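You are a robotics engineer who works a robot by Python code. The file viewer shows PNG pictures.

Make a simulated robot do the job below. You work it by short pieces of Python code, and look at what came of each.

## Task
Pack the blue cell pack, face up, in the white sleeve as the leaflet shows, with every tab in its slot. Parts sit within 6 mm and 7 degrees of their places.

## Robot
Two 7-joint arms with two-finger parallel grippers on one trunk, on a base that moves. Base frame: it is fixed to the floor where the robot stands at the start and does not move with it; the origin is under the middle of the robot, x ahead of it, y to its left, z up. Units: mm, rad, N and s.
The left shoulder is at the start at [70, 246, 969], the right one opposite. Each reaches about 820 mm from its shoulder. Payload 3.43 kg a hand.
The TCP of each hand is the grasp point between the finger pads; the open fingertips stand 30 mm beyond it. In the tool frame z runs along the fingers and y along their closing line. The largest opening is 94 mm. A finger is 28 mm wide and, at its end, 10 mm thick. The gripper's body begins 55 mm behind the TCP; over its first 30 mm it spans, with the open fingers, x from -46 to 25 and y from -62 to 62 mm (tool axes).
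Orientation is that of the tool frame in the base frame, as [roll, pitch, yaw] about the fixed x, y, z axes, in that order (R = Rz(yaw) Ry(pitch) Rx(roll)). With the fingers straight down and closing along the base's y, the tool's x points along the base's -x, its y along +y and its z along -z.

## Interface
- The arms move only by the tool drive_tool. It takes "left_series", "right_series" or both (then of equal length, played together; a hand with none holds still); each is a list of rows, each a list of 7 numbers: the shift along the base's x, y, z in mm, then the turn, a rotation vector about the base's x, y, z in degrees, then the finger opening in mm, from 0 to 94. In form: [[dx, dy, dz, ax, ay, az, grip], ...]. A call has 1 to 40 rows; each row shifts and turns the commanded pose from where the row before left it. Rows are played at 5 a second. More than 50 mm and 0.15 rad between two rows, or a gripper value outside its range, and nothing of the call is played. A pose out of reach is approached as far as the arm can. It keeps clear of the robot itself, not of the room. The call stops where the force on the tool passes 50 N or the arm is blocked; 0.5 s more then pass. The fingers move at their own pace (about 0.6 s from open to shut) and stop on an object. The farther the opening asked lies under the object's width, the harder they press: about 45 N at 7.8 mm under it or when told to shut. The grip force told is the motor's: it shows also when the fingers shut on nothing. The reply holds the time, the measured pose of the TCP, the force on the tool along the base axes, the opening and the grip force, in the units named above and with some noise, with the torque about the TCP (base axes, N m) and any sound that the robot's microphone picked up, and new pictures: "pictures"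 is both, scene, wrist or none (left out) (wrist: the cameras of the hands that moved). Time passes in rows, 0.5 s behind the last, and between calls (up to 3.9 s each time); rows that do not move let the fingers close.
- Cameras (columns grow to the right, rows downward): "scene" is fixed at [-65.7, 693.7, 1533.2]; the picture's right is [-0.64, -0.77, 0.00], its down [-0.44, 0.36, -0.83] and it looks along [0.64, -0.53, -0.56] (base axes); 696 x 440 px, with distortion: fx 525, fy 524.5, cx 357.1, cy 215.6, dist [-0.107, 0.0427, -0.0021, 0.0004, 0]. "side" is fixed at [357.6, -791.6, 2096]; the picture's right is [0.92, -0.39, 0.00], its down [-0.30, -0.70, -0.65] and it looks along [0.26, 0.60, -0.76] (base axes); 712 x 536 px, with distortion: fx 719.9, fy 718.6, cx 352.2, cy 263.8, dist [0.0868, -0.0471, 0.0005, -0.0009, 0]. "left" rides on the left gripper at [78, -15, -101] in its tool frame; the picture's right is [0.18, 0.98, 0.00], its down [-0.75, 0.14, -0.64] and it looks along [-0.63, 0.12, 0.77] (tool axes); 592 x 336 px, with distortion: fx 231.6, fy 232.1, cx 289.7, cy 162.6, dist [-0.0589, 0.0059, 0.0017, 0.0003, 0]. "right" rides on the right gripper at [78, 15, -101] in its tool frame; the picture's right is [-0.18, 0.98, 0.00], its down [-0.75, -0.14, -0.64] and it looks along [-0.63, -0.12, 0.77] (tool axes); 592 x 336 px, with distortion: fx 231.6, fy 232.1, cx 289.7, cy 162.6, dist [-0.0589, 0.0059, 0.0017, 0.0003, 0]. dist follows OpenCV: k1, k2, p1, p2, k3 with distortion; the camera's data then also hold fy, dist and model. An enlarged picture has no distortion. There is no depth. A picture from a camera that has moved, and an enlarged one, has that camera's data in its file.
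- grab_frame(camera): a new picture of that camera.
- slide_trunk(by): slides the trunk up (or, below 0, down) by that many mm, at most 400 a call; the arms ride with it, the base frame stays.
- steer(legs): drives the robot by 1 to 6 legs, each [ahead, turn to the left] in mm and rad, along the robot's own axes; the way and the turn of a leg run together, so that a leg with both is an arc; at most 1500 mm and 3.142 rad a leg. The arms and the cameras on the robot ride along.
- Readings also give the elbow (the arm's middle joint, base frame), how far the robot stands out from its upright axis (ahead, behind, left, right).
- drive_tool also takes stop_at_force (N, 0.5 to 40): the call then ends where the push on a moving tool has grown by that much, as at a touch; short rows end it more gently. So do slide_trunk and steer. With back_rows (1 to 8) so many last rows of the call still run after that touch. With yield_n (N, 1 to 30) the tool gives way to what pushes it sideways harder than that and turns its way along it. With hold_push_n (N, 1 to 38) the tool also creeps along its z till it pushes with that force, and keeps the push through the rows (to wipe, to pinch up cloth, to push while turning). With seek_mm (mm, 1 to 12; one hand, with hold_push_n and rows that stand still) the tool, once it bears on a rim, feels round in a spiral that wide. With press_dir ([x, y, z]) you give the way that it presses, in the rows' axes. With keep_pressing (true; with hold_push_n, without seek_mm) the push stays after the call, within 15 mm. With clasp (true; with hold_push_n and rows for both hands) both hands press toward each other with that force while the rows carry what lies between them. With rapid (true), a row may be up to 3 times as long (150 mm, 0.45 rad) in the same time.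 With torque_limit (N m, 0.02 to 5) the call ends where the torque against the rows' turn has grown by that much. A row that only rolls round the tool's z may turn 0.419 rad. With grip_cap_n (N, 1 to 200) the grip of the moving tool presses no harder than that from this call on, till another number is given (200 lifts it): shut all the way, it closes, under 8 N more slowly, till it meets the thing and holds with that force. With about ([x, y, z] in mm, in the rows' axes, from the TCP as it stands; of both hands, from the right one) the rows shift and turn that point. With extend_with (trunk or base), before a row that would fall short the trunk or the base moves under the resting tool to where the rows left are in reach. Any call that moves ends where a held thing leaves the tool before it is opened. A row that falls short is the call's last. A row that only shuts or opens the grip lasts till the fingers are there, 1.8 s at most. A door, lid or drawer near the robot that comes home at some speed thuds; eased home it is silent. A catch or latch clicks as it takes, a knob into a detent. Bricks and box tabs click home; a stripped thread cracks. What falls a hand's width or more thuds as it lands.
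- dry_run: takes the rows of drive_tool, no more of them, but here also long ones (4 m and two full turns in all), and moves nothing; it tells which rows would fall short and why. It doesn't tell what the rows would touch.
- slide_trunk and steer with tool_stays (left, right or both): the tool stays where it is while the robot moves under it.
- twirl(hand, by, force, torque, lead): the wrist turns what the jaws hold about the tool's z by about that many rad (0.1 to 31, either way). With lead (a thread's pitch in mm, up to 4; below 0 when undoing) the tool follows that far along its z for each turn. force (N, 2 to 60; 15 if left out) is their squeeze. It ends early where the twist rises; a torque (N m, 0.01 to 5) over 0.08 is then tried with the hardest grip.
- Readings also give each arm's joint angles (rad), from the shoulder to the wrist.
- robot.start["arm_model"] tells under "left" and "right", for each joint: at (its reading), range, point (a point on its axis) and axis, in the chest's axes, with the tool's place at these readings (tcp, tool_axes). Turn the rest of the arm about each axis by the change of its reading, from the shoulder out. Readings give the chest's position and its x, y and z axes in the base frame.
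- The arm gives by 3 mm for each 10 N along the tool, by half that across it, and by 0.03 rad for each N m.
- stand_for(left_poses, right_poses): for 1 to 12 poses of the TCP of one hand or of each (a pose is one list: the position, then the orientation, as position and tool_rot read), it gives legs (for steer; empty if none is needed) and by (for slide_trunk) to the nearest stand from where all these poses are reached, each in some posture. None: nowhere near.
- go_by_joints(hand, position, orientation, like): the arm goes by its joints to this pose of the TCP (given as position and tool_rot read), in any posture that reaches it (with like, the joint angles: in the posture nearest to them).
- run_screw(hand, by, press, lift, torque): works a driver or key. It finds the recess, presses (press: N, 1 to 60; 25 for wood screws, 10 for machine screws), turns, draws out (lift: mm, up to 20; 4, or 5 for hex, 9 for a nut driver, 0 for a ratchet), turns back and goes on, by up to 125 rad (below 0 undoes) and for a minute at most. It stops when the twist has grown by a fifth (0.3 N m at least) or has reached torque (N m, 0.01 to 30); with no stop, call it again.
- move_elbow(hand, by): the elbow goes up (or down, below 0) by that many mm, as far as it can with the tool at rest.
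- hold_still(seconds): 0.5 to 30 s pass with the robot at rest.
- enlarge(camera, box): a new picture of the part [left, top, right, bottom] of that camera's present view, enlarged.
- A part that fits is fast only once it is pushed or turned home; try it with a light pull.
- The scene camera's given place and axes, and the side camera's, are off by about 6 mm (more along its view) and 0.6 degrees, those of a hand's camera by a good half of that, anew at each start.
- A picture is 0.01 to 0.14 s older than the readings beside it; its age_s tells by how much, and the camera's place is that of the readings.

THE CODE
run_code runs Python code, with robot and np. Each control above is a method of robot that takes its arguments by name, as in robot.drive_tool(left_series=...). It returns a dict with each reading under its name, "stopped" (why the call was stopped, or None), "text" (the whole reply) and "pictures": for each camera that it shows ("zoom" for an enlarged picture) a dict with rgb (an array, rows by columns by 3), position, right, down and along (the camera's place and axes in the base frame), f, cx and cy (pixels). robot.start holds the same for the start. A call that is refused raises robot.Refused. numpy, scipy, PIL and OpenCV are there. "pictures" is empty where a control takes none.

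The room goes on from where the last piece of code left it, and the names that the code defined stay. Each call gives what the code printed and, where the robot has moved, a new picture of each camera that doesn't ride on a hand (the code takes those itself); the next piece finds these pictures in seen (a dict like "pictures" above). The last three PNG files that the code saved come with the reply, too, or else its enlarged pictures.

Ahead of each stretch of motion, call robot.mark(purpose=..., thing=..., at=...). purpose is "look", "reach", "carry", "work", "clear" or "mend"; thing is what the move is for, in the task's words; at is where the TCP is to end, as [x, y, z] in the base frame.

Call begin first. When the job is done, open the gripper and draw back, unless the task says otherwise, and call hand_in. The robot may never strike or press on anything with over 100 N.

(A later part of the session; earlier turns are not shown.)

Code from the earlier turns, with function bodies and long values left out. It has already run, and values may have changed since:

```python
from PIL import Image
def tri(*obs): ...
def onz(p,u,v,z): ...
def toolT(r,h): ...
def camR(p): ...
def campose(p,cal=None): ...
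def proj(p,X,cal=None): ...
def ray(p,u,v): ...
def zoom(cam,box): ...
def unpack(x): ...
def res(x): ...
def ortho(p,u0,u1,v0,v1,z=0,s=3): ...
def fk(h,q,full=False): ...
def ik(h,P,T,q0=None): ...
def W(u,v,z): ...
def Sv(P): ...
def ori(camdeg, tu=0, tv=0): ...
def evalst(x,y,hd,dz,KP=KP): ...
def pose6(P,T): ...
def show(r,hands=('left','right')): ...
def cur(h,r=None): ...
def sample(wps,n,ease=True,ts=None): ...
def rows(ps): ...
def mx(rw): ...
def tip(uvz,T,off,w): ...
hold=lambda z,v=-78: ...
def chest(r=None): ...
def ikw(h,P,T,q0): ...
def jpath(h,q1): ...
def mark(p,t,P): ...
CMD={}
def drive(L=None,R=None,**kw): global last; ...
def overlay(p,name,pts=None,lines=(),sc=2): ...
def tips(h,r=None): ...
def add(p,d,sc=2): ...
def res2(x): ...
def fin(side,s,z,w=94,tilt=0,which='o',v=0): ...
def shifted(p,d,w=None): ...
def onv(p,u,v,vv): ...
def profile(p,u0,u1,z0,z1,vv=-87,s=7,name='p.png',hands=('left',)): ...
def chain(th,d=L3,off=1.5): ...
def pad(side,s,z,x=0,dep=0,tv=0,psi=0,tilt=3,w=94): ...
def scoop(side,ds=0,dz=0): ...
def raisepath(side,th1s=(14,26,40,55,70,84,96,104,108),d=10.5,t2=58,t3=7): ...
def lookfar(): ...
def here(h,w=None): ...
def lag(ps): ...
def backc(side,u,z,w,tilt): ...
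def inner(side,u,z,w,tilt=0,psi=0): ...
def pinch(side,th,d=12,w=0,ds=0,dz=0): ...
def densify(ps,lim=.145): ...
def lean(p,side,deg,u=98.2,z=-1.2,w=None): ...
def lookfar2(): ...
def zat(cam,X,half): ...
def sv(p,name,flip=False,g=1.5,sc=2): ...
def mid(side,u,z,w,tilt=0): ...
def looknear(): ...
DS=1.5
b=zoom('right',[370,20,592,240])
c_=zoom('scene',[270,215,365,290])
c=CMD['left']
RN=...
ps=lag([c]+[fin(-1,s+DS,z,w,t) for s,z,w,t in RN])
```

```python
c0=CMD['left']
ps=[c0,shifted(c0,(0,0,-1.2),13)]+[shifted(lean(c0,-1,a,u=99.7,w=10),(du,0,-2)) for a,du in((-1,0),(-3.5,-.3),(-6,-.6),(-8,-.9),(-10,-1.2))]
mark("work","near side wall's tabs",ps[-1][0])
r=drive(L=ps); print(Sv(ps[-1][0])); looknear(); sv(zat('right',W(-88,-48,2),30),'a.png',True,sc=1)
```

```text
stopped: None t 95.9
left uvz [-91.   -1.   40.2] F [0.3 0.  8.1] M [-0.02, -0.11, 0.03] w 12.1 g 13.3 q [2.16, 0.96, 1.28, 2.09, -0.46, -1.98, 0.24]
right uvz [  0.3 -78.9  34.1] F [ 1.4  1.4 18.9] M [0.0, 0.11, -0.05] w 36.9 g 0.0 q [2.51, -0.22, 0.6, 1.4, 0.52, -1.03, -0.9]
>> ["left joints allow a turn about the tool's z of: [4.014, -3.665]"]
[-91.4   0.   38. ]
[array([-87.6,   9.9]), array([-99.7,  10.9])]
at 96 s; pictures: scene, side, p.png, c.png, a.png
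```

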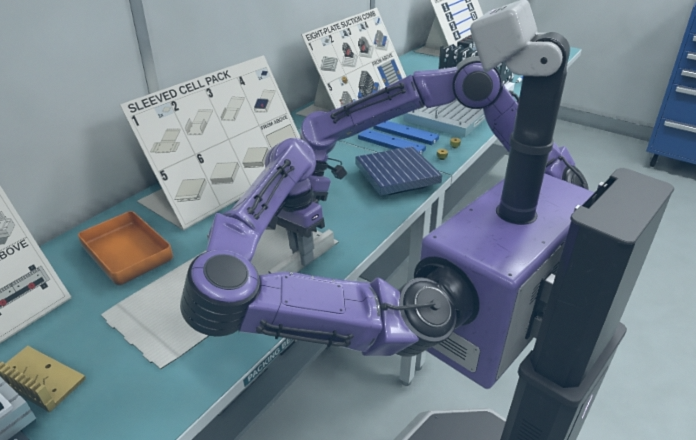

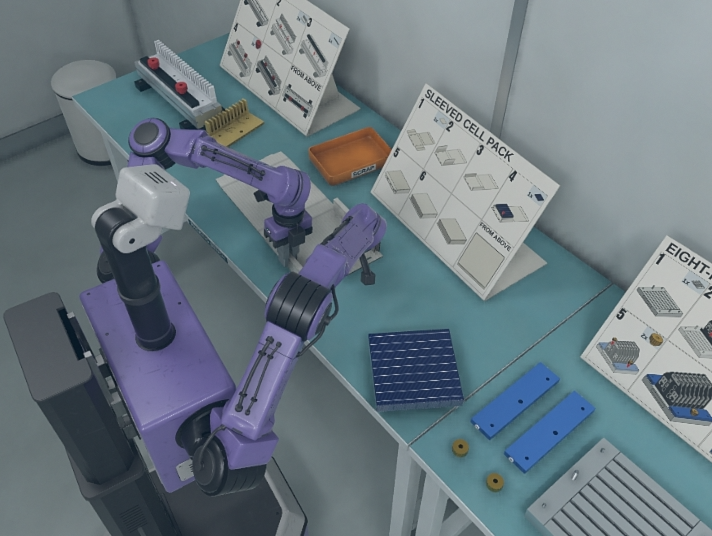

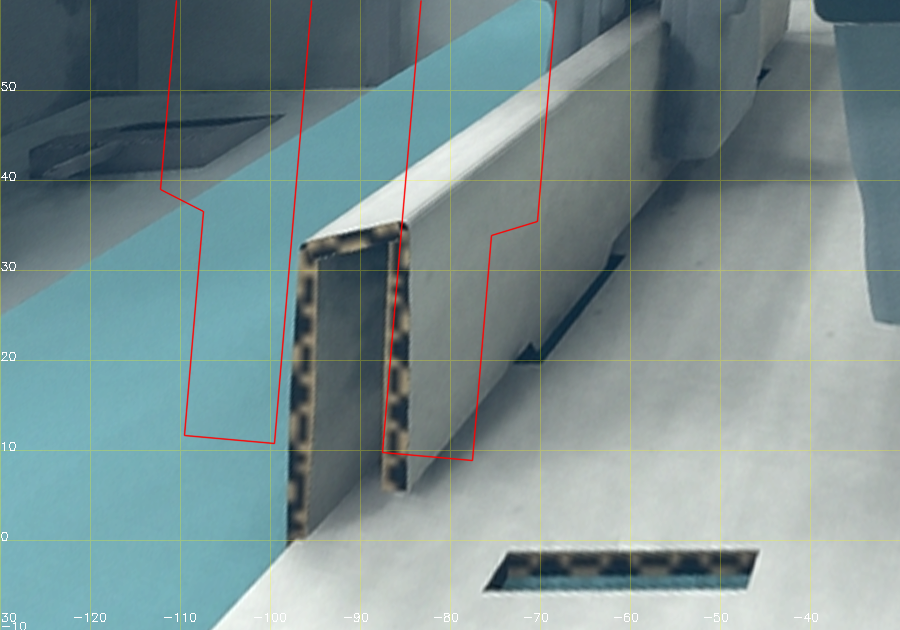

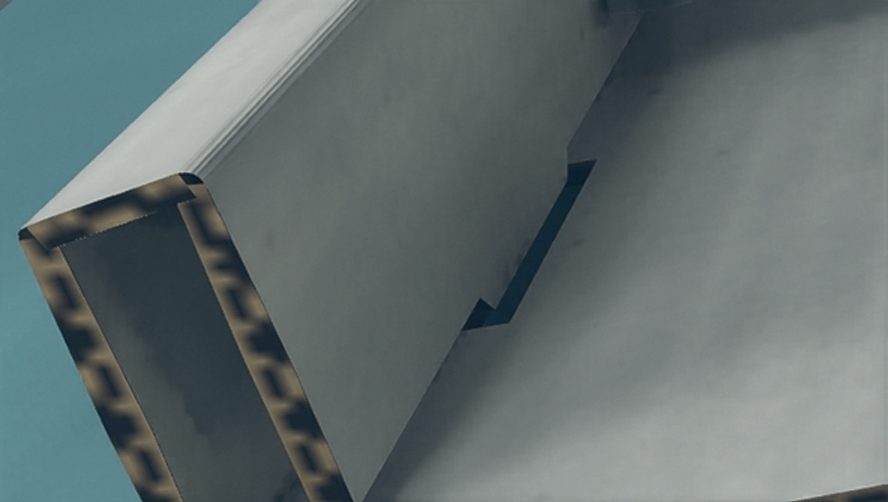

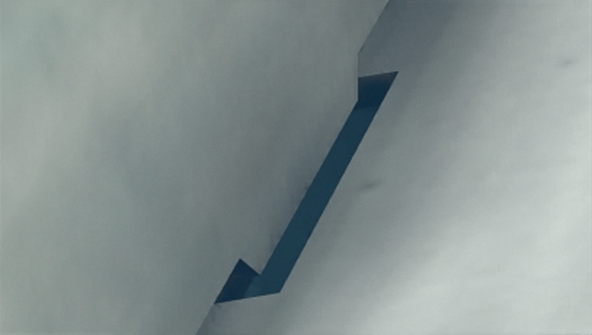

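```python
c=CMD['left']
ps=[c]+[shifted(lean(c,-1,a,u=99.7),(du,0,dz)) for a,du,dz in((-1.5,.3,-.6),(-3.5,.6,-1.4),(-5.5,.7,-2.2),(-7.5,.7,-3),(-9,.7,-3.5))]
mark("work","near side wall's tabs",ps[-1][0])
r=drive(L=ps); print(Sv(ps[-1][0])); looknear(); sv(zat('right',W(-88,-48,2),30),'a.png',True,sc=1)
```

```text
stopped: None t 97.4
left uvz [-84.5  -2.   38.8] F [-2.1  1.9 15.8] M [0.13, 0.11, -0.02] w 11.8 g 11.8 q [2.14, 0.9, 1.23, 1.96, -0.3, -2.05, 0.2]
right uvz [  0.3 -78.9  34.2] F [ 2.7  1.  19.9] M [0.09, 0.1, -0.05] w 36.9 g 0.1 q [2.51, -0.22, 0.6, 1.4, 0.52, -1.03, -0.9]
>> ["left joints allow a turn about the tool's z of: [3.84, -4.189]"]
[-84.7  -0.   32.8]
[array([-86.1,   8.2]), array([-97.6,  11.1])]
at 97 s; pictures: scene, side, p.png, c.png, a.png
```

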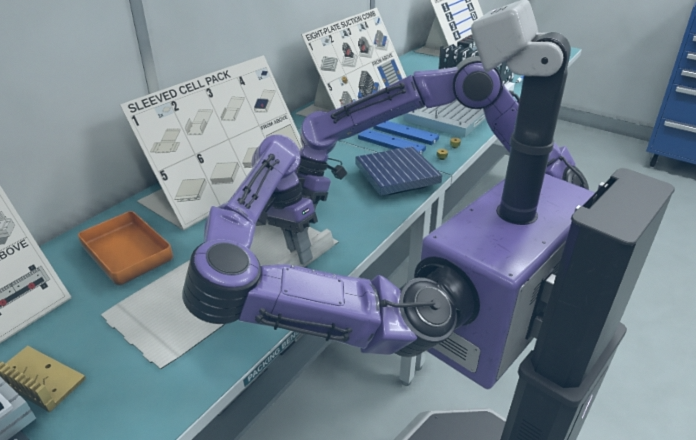

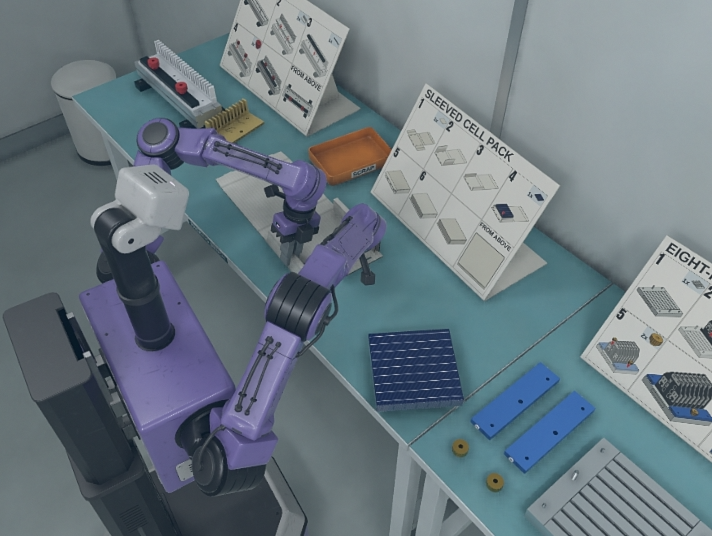

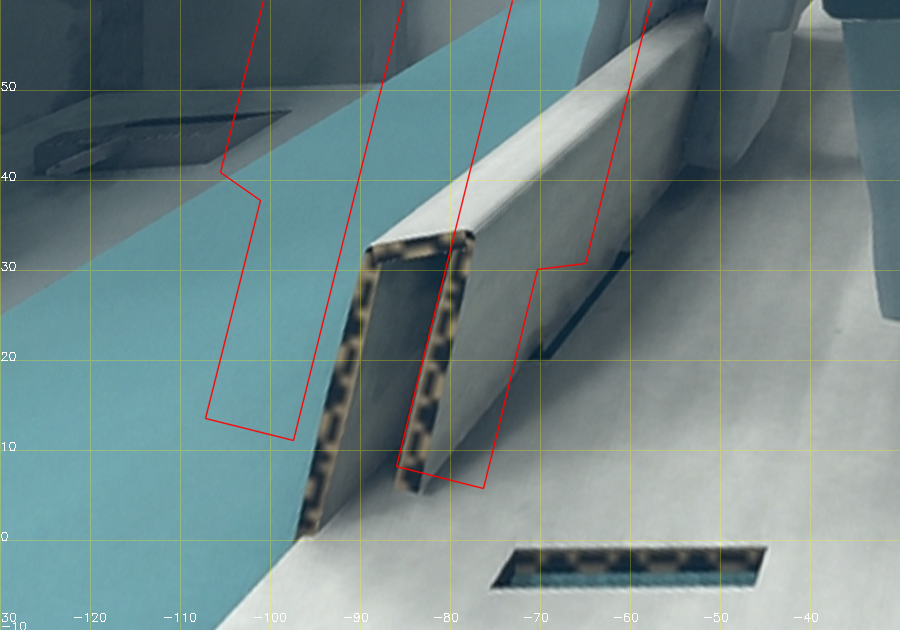

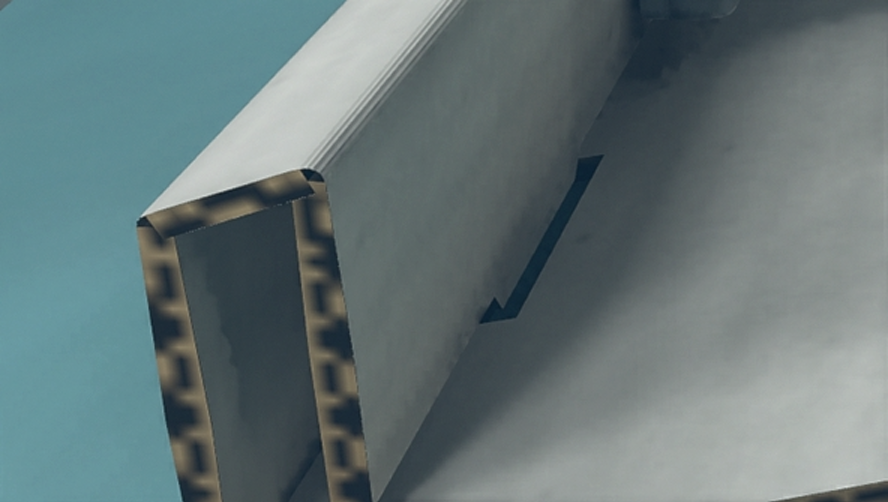

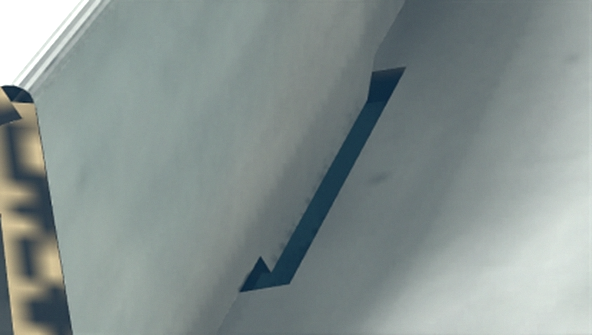

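```python
c=CMD['left']
ps=[c]+[shifted(lean(c,-1,a,u=99.2),(du,0,dz)) for a,du,dz in((2,.6,1.2),(4.5,1.4,2.4),(6.5,2.2,3))]
mark("mend","near side wall's tabs",ps[-1][0])
r=drive(L=ps); print(Sv(ps[-1][0])); looknear(); sv(zat('right',W(-88,-48,2),30),'a.png',True,sc=1)
```

```text
stopped: None t 98.5
left uvz [-86.5  -0.4  39.1] F [-4.4  2.5  8.7] M [0.0, 0.32, -0.03] w 12.4 g 13.9 q [2.16, 0.93, 1.25, 2.04, -0.4, -2.0, 0.21]
right uvz [  0.3 -78.9  34.1] F [ 2.5  1.1 21.2] M [0.06, 0.07, -0.07] w 36.9 g 0.1 q [2.51, -0.22, 0.6, 1.4, 0.52, -1.03, -0.9]
>> ["left joints allow a turn about the tool's z of: [4.014, -3.84]"]
[-86.4  -0.   37.2]
[array([-84.7,   8.6]), array([-97. ,  10.3])]
at 98 s; pictures: scene, side, p.png, c.png, a.png
```

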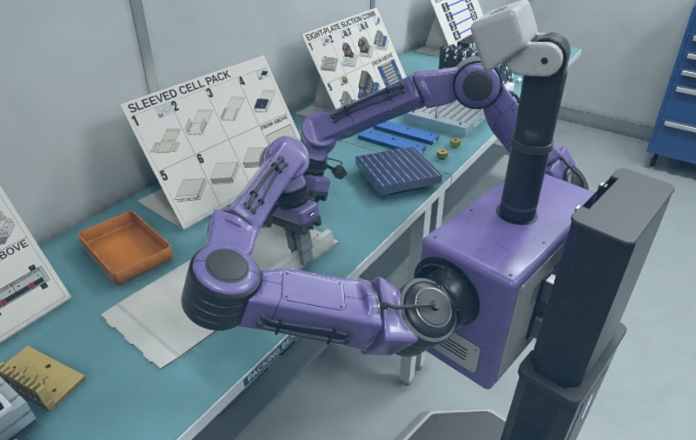

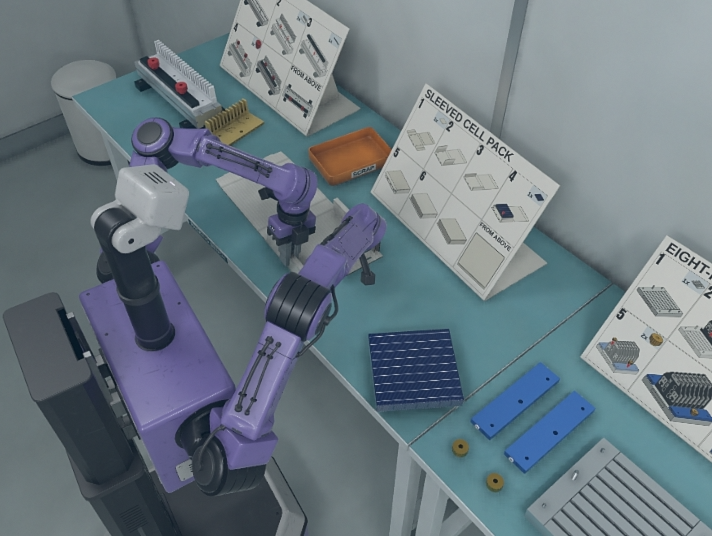

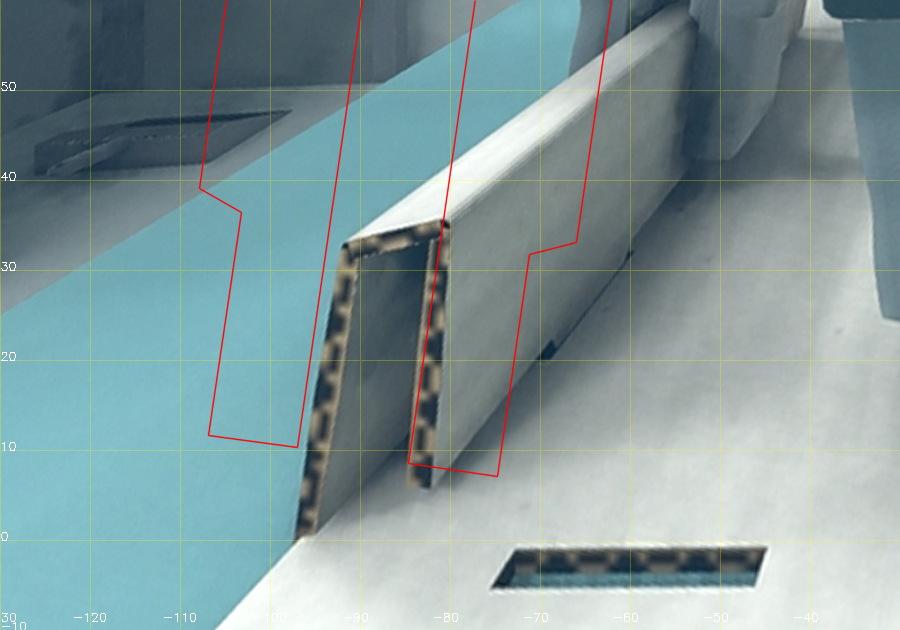

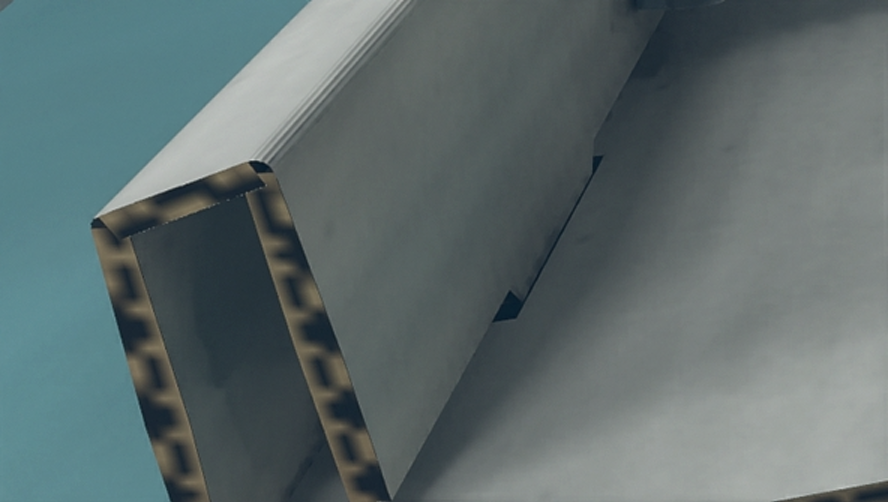

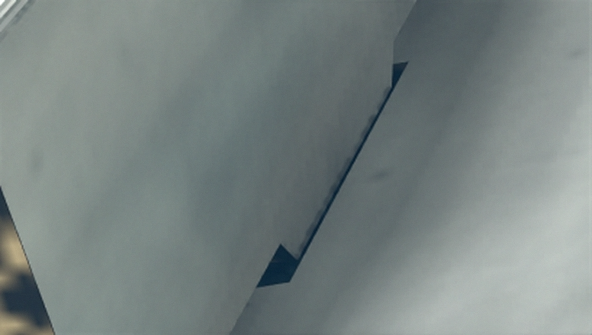

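```python
c=CMD['left']
ps=[c]+[shifted(lean(c,-1,a,u=99.2,w=w),(du,0,dz)) for a,du,dz,w in((-1.5,0,-1.2,10),(-3,0,-2.4,10),(-4.5,0,-3.4,10),(-6,0,-4,7),(-7.5,0,-4.5,7),(-9,0,-5,7))]
mark("work","near side wall's tabs",ps[-1][0])
r=drive(L=ps); print(Sv(ps[-1][0])); looknear(); sv(zat('right',W(-88,-48,2),30),'a.png',True,sc=1)
```

```text
stopped: None t 100.1
left uvz [-81.7  -1.2  39.4] F [-6.4  5.9 22.2] M [0.15, 0.42, 0.03] w 11.8 g 24.4 q [2.12, 0.87, 1.23, 1.91, -0.24, -2.09, 0.2]
right uvz [  0.2 -78.9  34.2] F [ 5.   1.1 18.8] M [0.02, 0.05, 0.02] w 36.9 g 0.0 q [2.5, -0.22, 0.6, 1.4, 0.52, -1.03, -0.91]
>> ["left joints allow a turn about the tool's z of: [3.84, -4.189]", 'heard: click, click']
[-80.6  -0.   29.7]
[array([-84.8,   9. ]), array([-96.1,  12.4])]
at 100 s; pictures: scene, side, p.png, c.png, a.png
```

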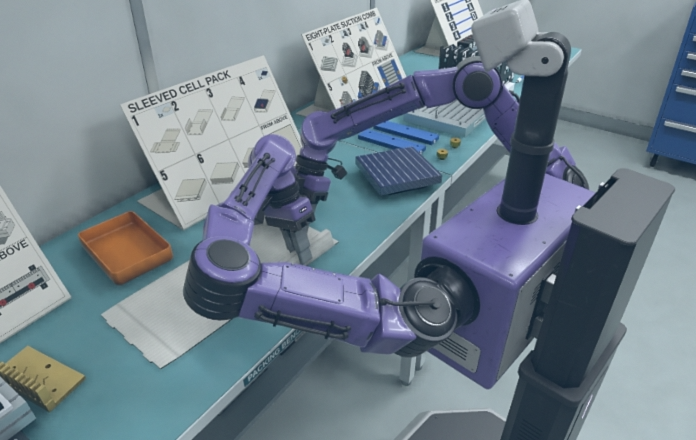

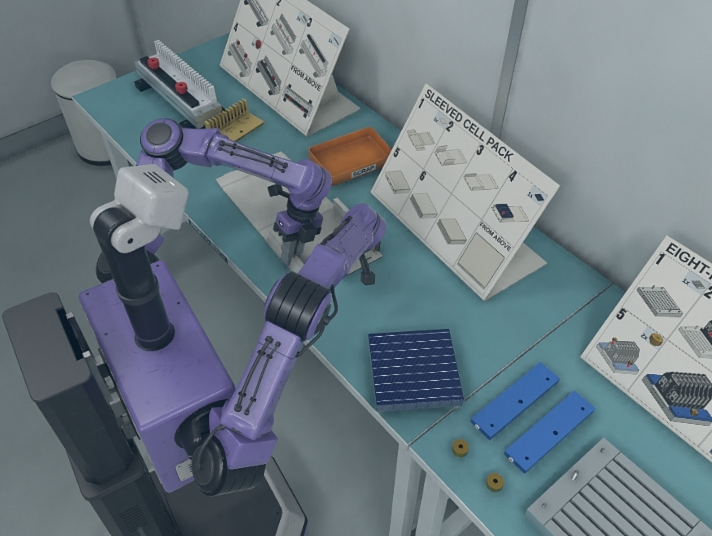

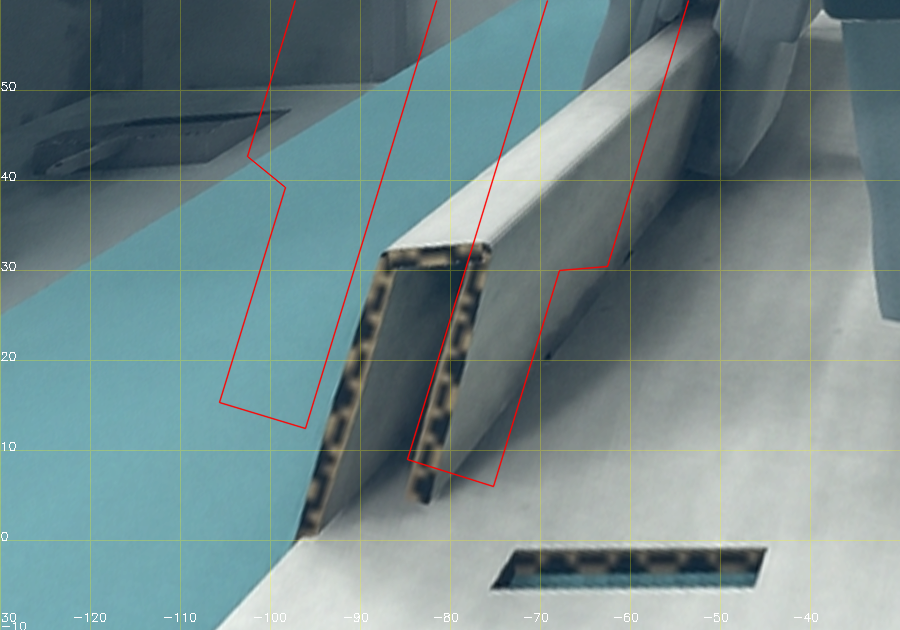

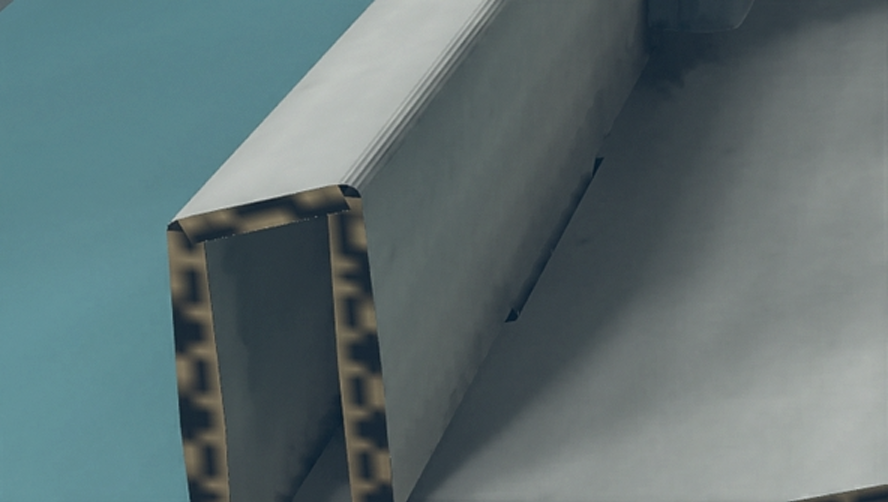

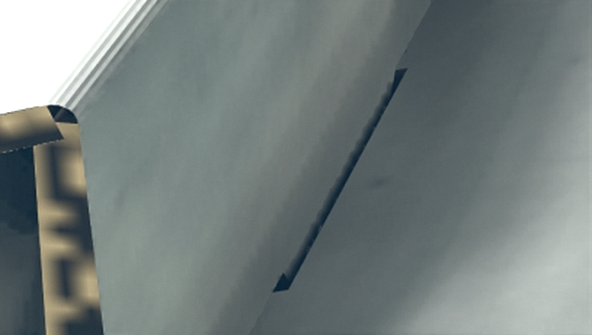

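```python
c=CMD['left']
ps=[c,shifted(c,(-1,0,4),18),mid(-1,91,12,26,-12),mid(-1,91,21,30,-7),mid(-1,92,32,30,-2),mid(-1,94,42,30,0),inner(-1,89,43,30)]
mark("reach","near side wall of the white sleeve",ps[-1][0])
r=drive(L=ps); print(Sv(ps[-1][0])); looknear(); sv(zat('right',W(-88,-48,2),30),'a.png',True,sc=1)
```

```text
stopped: None t 101.7
left uvz [-104.     1.1   73.2] F [-1.3 -0.3 -0.4] M [0.01, 0.02, 0.0] w 30.5 g 0.1 q [2.26, 0.99, 1.29, 2.15, -0.43, -2.0, 0.28]
right uvz [  0.4 -79.   34.1] F [-1.7 -0.1 19.9] M [0.04, 0.13, -0.07] w 36.9 g 0.0 q [2.51, -0.22, 0.6, 1.4, 0.52, -1.03, -0.9]
>> ["left joints allow a turn about the tool's z of: [4.014, -3.316]"]
[-104.   -0.   73.]
[array([-88.8,  43.2]), array([-119.3,   43.2])]
at 102 s; pictures: scene, side, p.png, c.png, a.png
```

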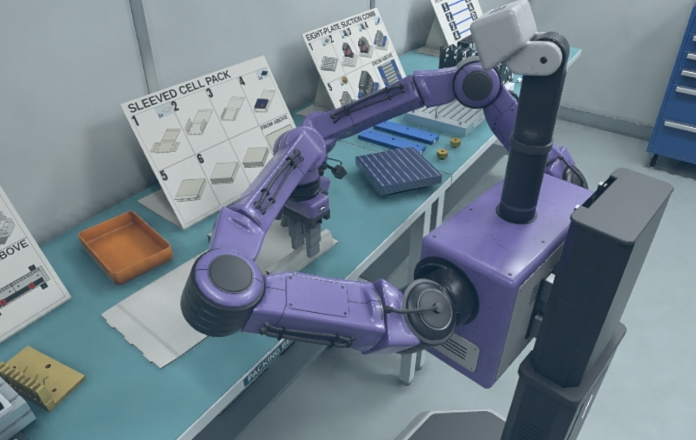

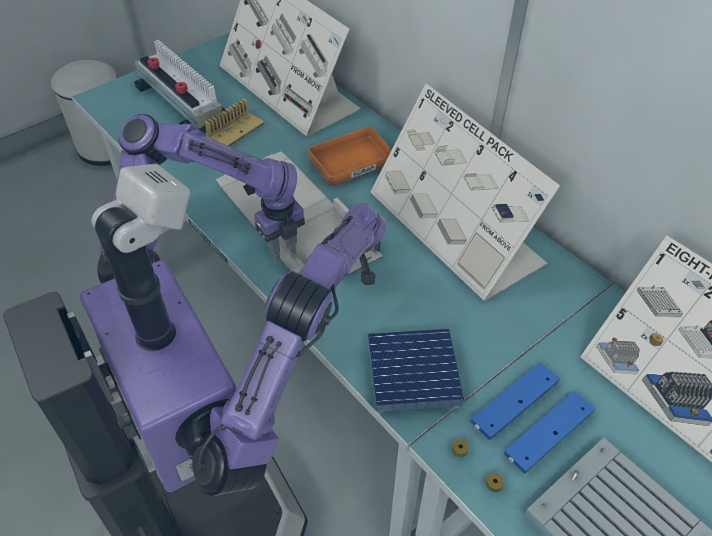

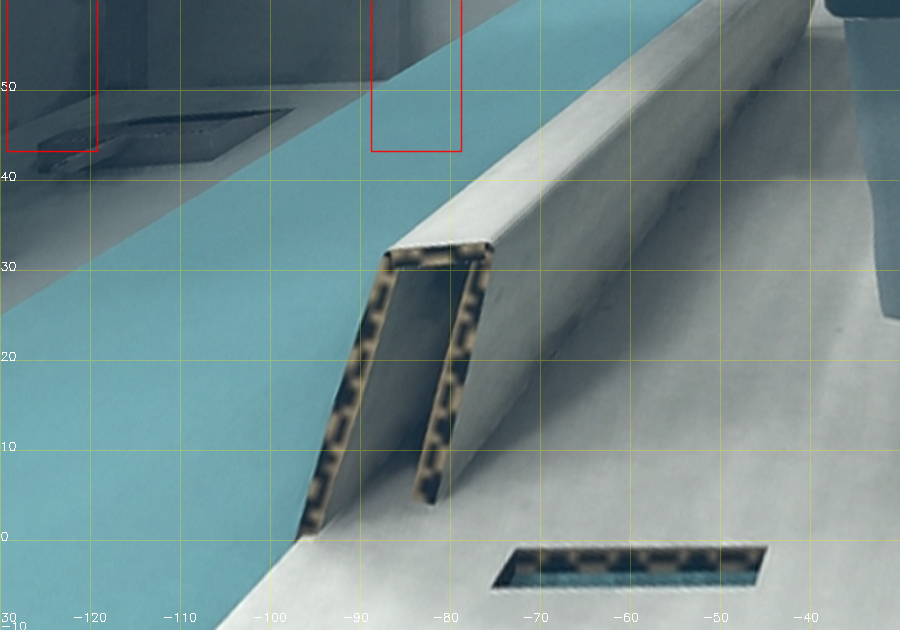

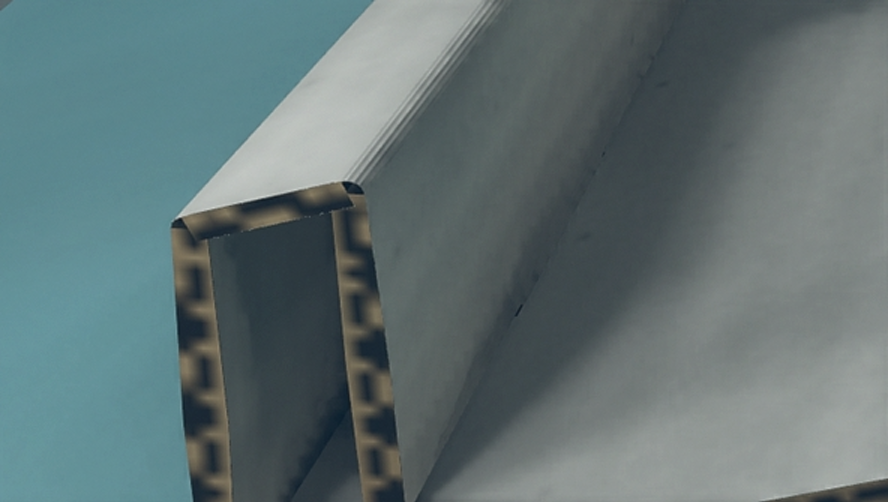

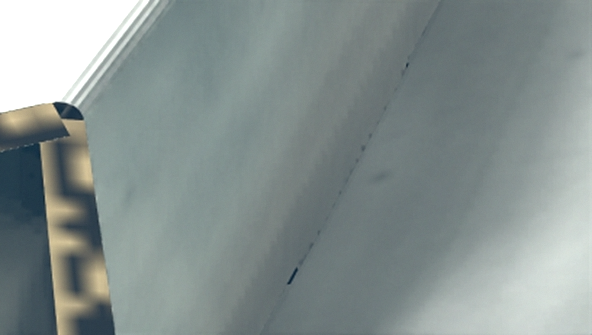

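```python
c=CMD['left']
ps=[c]+[inner(-1,u,z,30) for u,z in((88,38),(87.5,32),(88,28),(91,26),(95,24.5),(99,22.5),(103,22),(107,22))]
mark("work","near side wall of the white sleeve",ps[-1][0])
r=drive(L=ps); print(Sv(ps[-1][0])); looknear(); sv(zat('right',W(-88,-48,2),30),'a.png',True,sc=1)
```

```text
stopped: None t 103.7
left uvz [-118.8   -0.3   63.2] F [ 4.   0.9 30.3] M [0.04, -0.78, 0.05] w 30.9 g 2.8 q [2.25, 1.03, 1.32, 2.24, -0.48, -1.98, 0.32]
right uvz [  0.3 -79.   34.2] F [ 2.   1.2 19.3] M [0.1, 0.11, 0.0] w 36.9 g 0.1 q [2.5, -0.22, 0.6, 1.4, 0.52, -1.03, -0.91]
>> ["left joints allow a turn about the tool's z of: [4.014, -3.142]", 'heard: click, click']
[-122.    0.   52.]
[array([-102.3,   33.8]), array([-133.2,   32.6])]
at 104 s; pictures: scene, side, p.png, c.png, a.png
```

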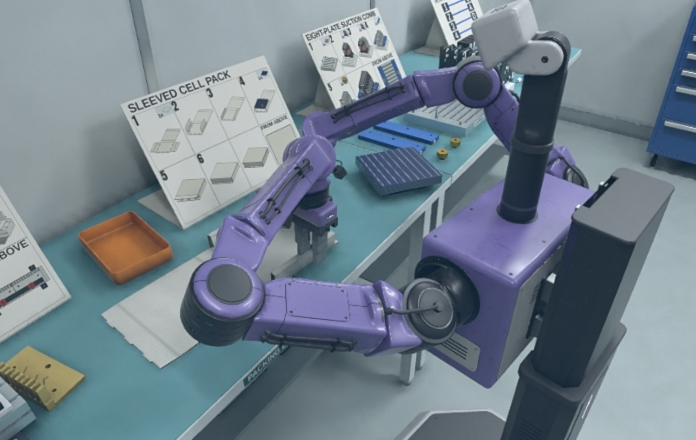

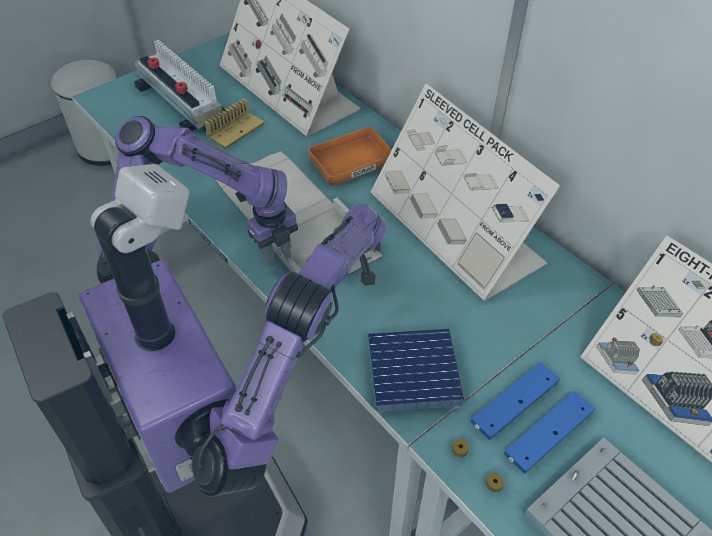

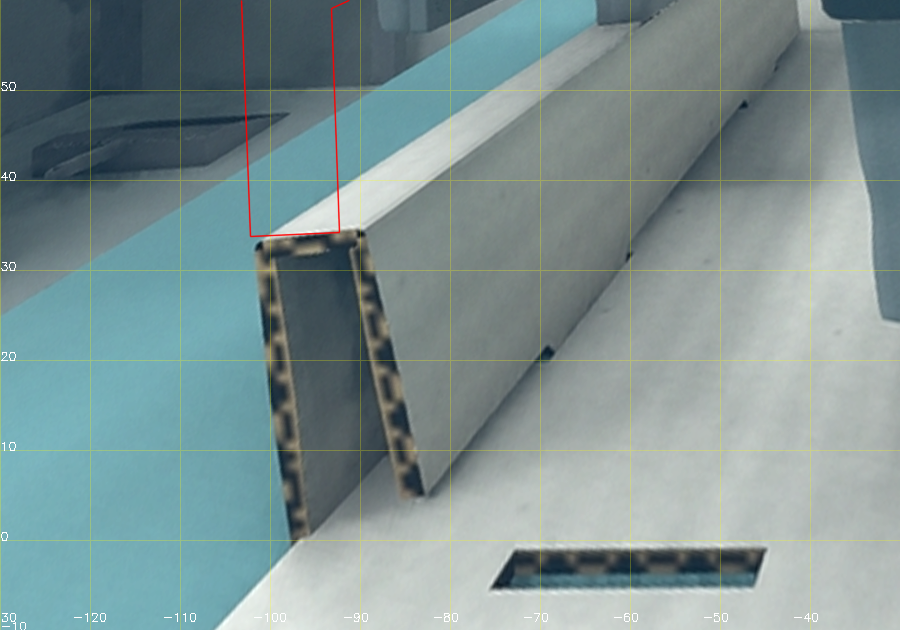

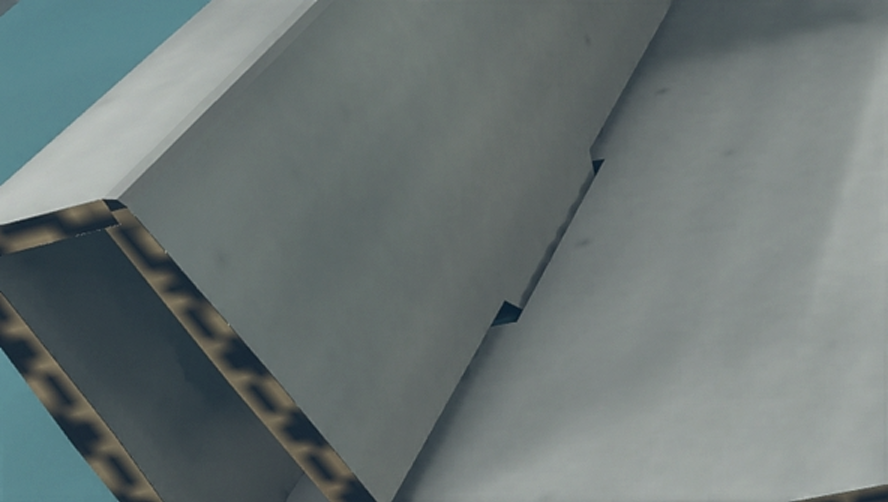

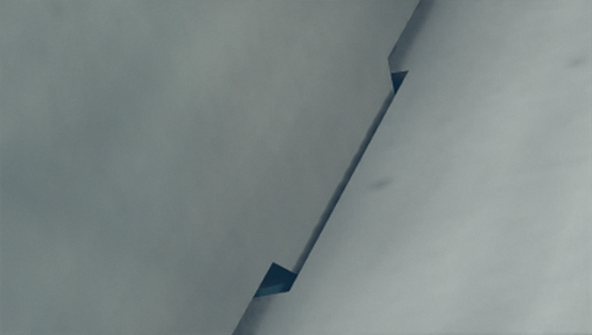

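```python
c=CMD['left']
ps=[c]+[inner(-1,u,z,30,t) for u,z,t in((106,21.3,-3),(105,20.5,-6),(104,19.8,-8))]
mark("work","near side wall's tabs",ps[-1][0])
r=drive(L=ps); print(Sv(ps[-1][0])); looknear(); sv(zat('right',W(-88,-48,2),30),'a.png',True,sc=1)
```

```text
stopped: None t 104.9
left uvz [-114.4   -1.3   66.2] F [-1.8  6.2 37.2] M [0.19, -0.52, 0.33] w 29.7 g 0.1 q [2.24, 0.97, 1.28, 2.12, -0.34, -2.04, 0.29]
right uvz [  0.1 -79.   34.2] F [ 6.4 -0.6 19.1] M [0.02, 0.07, 0.01] w 36.9 g 0.0 q [2.5, -0.22, 0.6, 1.4, 0.52, -1.03, -0.91]
>> ["left joints allow a turn about the tool's z of: [4.014, -3.491]"]
[-114.7   -0.    51.6]
[array([-103. ,   34.7]), array([-132.5,   38. ])]
at 105 s; pictures: scene, side, p.png, c.png, a.png
```

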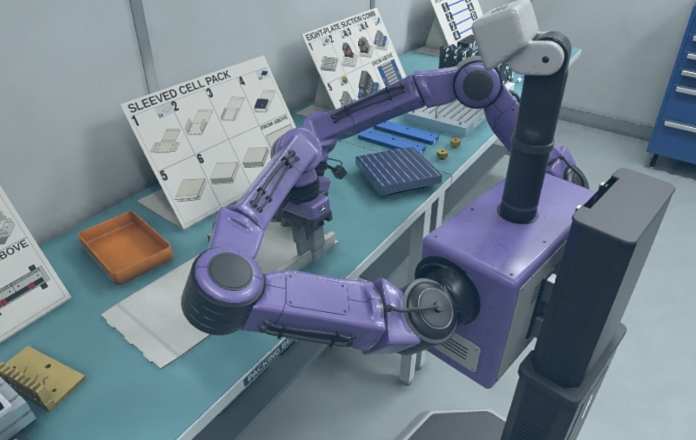

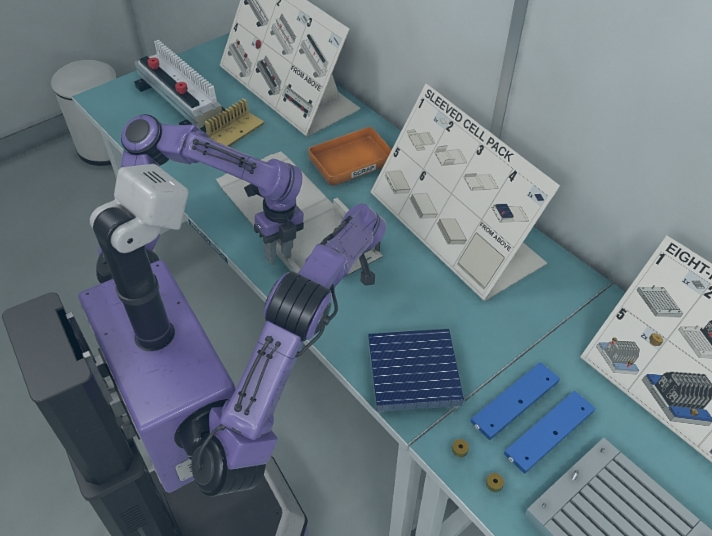

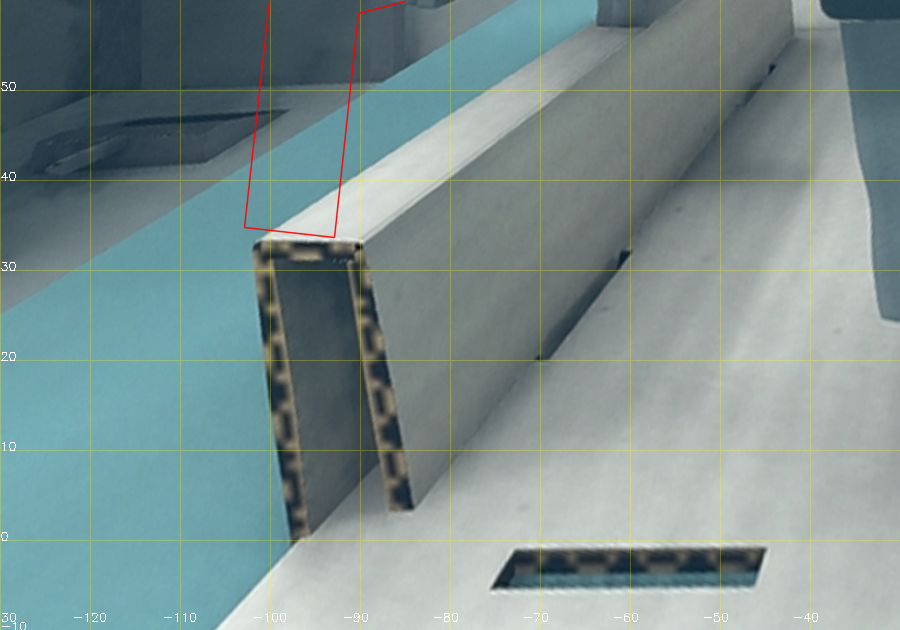

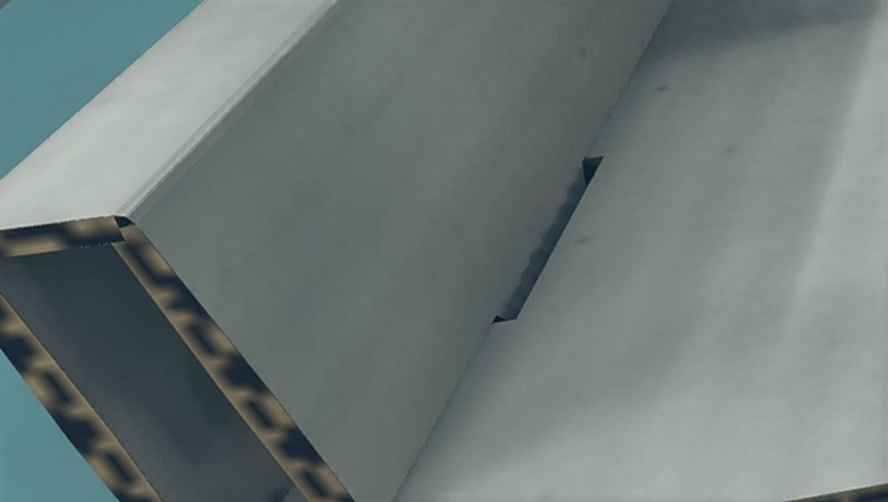

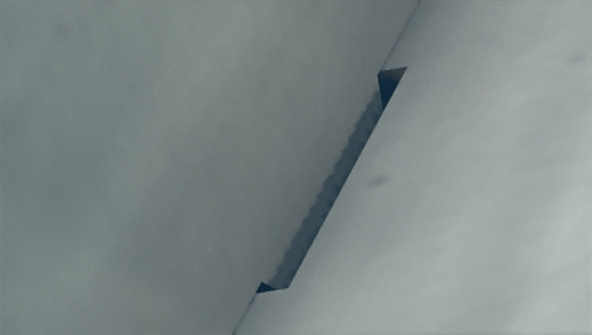

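```python
c=CMD['left']
ps=[c]+[inner(-1,u,z,30,t) for u,z,t in((102.5,21,-8),(101,24,-8),(100.5,30,-8),(100.5,39,-7),(100.5,50,-5))]
mark("clear","near side wall of the white sleeve",ps[-1][0])
r=drive(L=ps); print(Sv(ps[-1][0]))
b=zat('right',W(-90,-80,15),60); profile(b,-110,-70,-6,40,vv=-90,s=14)
b=zat('right',W(90,-80,15),48); profile(b,70,110,-6,40,vv=-88,s=14,name='q.png'); sv(zat('right',W(-88,-48,2),30),'a.png',True,sc=1)
```

```text
stopped: None t 106.3
left uvz [-111.5   -1.5   80.3] F [-0.3  1.   0. ] M [-0.06, -0.01, -0.01] w 30.5 g 0.1 q [2.29, 0.96, 1.28, 2.11, -0.3, -2.06, 0.3]
right uvz [  0.3 -79.   34.1] F [-0.3  0.7 20.1] M [-0.0, 0.08, -0.08] w 36.6 g 0.1 q [2.51, -0.22, 0.6, 1.4, 0.52, -1.03, -0.9]
>> ["left joints allow a turn about the tool's z of: [4.014, -3.316]"]
[-112.8    0.    81.2]
at 106 s; pictures: scene, side, p.png, q.png, a.png
```

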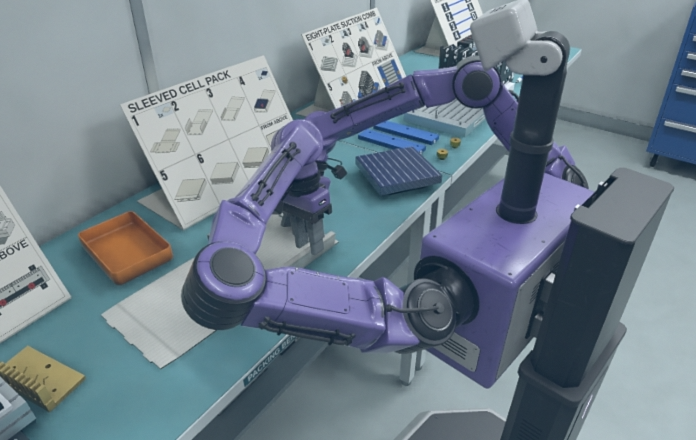

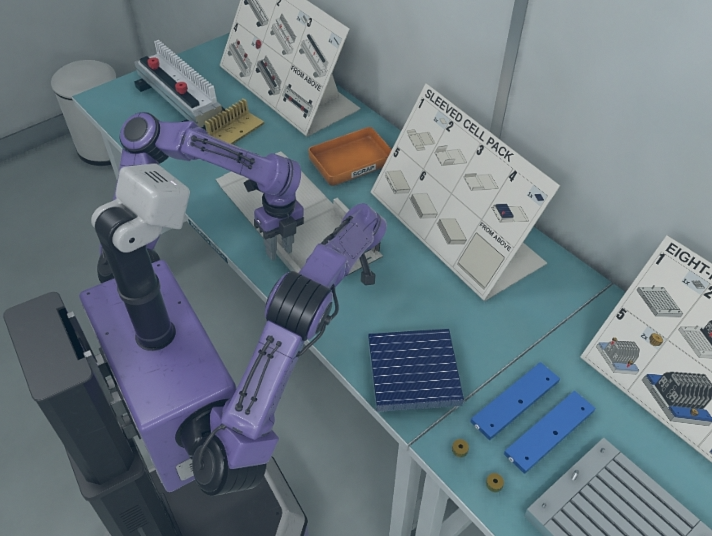

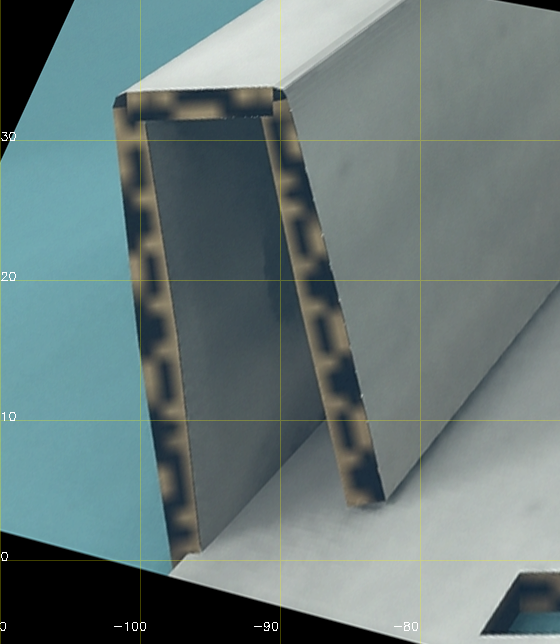

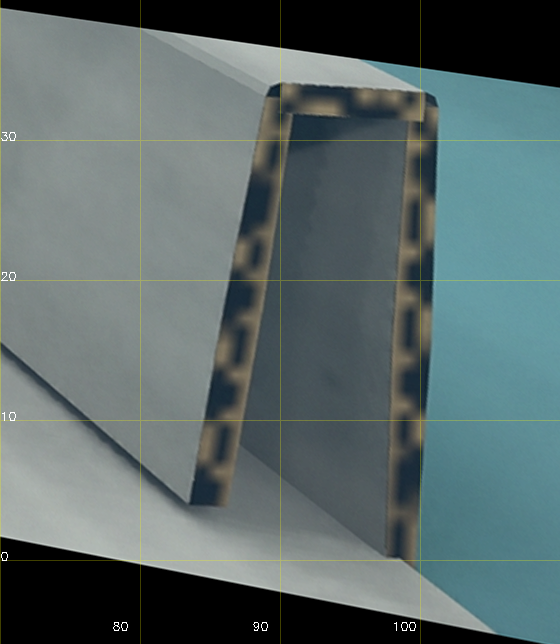

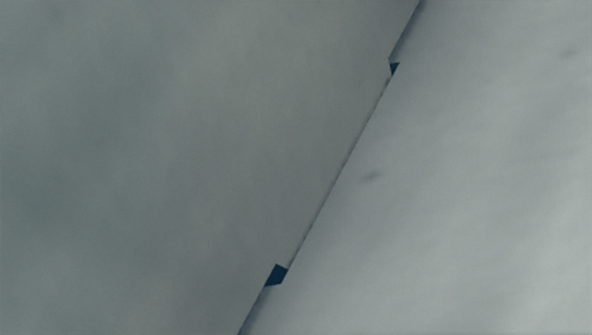

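```python
c=here('left')
ps=[c]+[inner(-1,u,z,30,-5) for u,z in((102,42),(102.5,35),(102,30),(100,29),(97.5,29),(95.8,29))]
mark("work","near side wall of the white sleeve",ps[-1][0])
r=drive(L=ps); print(Sv(ps[-1][0]))
def nearwall():
    b=zat('right',W(-90,-80,15),60); profile(b,-110,-70,-6,40,vv=-90,s=14); sv(zat('right',W(-88,-48,2),30),'a.png',True,sc=1)
nearwall()
```

```text
stopped: None t 107.8
left uvz [-112.8   -0.9   65.8] F [-8.2  0.9 12.9] M [0.02, 0.04, 0.01] w 29.6 g 0.1 q [2.23, 0.98, 1.29, 2.13, -0.36, -2.03, 0.29]
right uvz [  0.2 -79.1  34.2] F [ 4.5  2.2 19.7] M [0.04, 0.04, 0.01] w 36.6 g 0.0 q [2.5, -0.22, 0.6, 1.4, 0.52, -1.03, -0.91]
>> ["left joints allow a turn about the tool's z of: [4.014, -3.316]"]
[-108.1    0.    60.2]
at 108 s; pictures: scene, side, p.png, a.png
```

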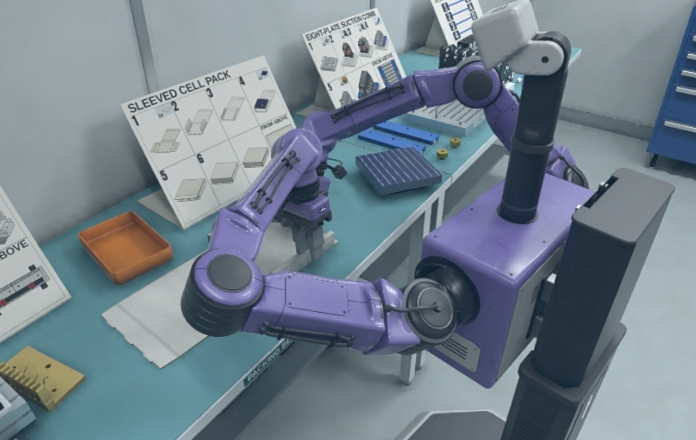

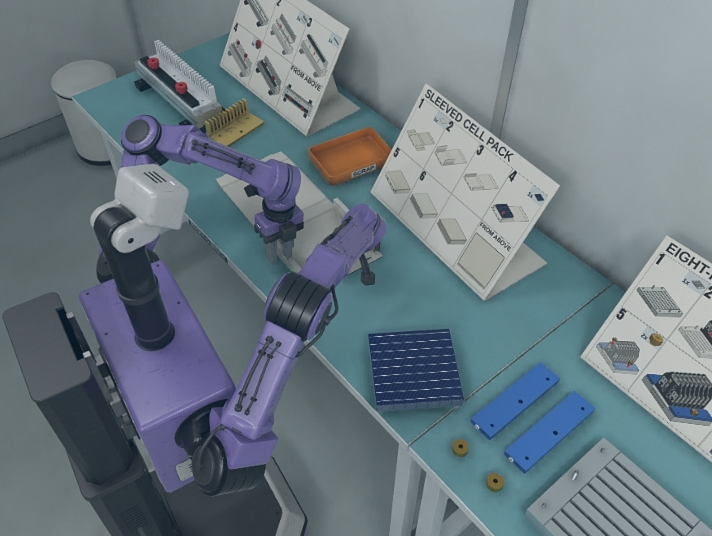

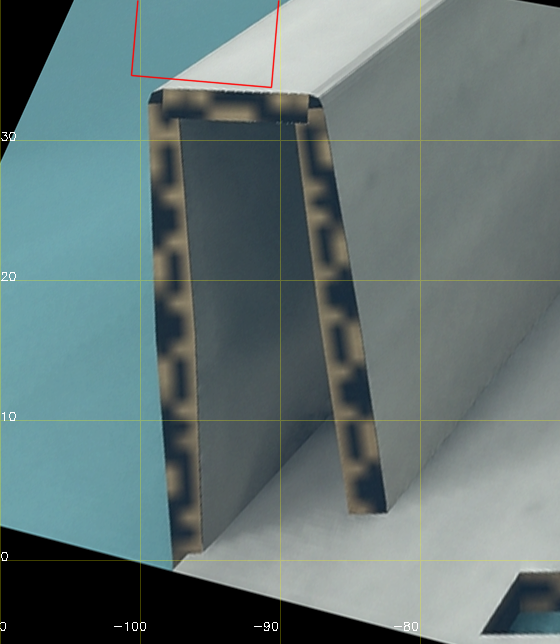

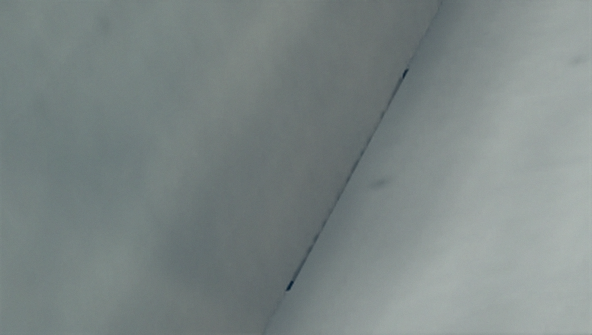

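```python
c=CMD['left']
ps=[c]+[inner(-1,u,z,30,-5) for u,z in((94.3,27.5),(92.5,27),(92.3,27),(95,31),(97,39),(97,50))]
mark("work","near side wall of the white sleeve",ps[-1][0])
r=drive(L=ps); print(Sv(ps[-1][0])); nearwall()
```

```text
stopped: None t 109.5
left uvz [-110.2   -0.2   81.9] F [-0.3  0.9 -0.5] M [0.01, 0.01, 0.0] w 30.8 g 0.1 q [2.28, 0.97, 1.28, 2.1, -0.3, -2.07, 0.3]
right uvz [  0.3 -79.   34.1] F [-0.4  0.3 19.8] M [0.05, 0.14, -0.04] w 36.6 g 0.1 q [2.51, -0.22, 0.6, 1.4, 0.52, -1.03, -0.9]
>> ["left joints allow a turn about the tool's z of: [4.014, -3.316]"]
[-109.3    0.    81.2]
at 109 s; pictures: scene, side, p.png, a.png
```

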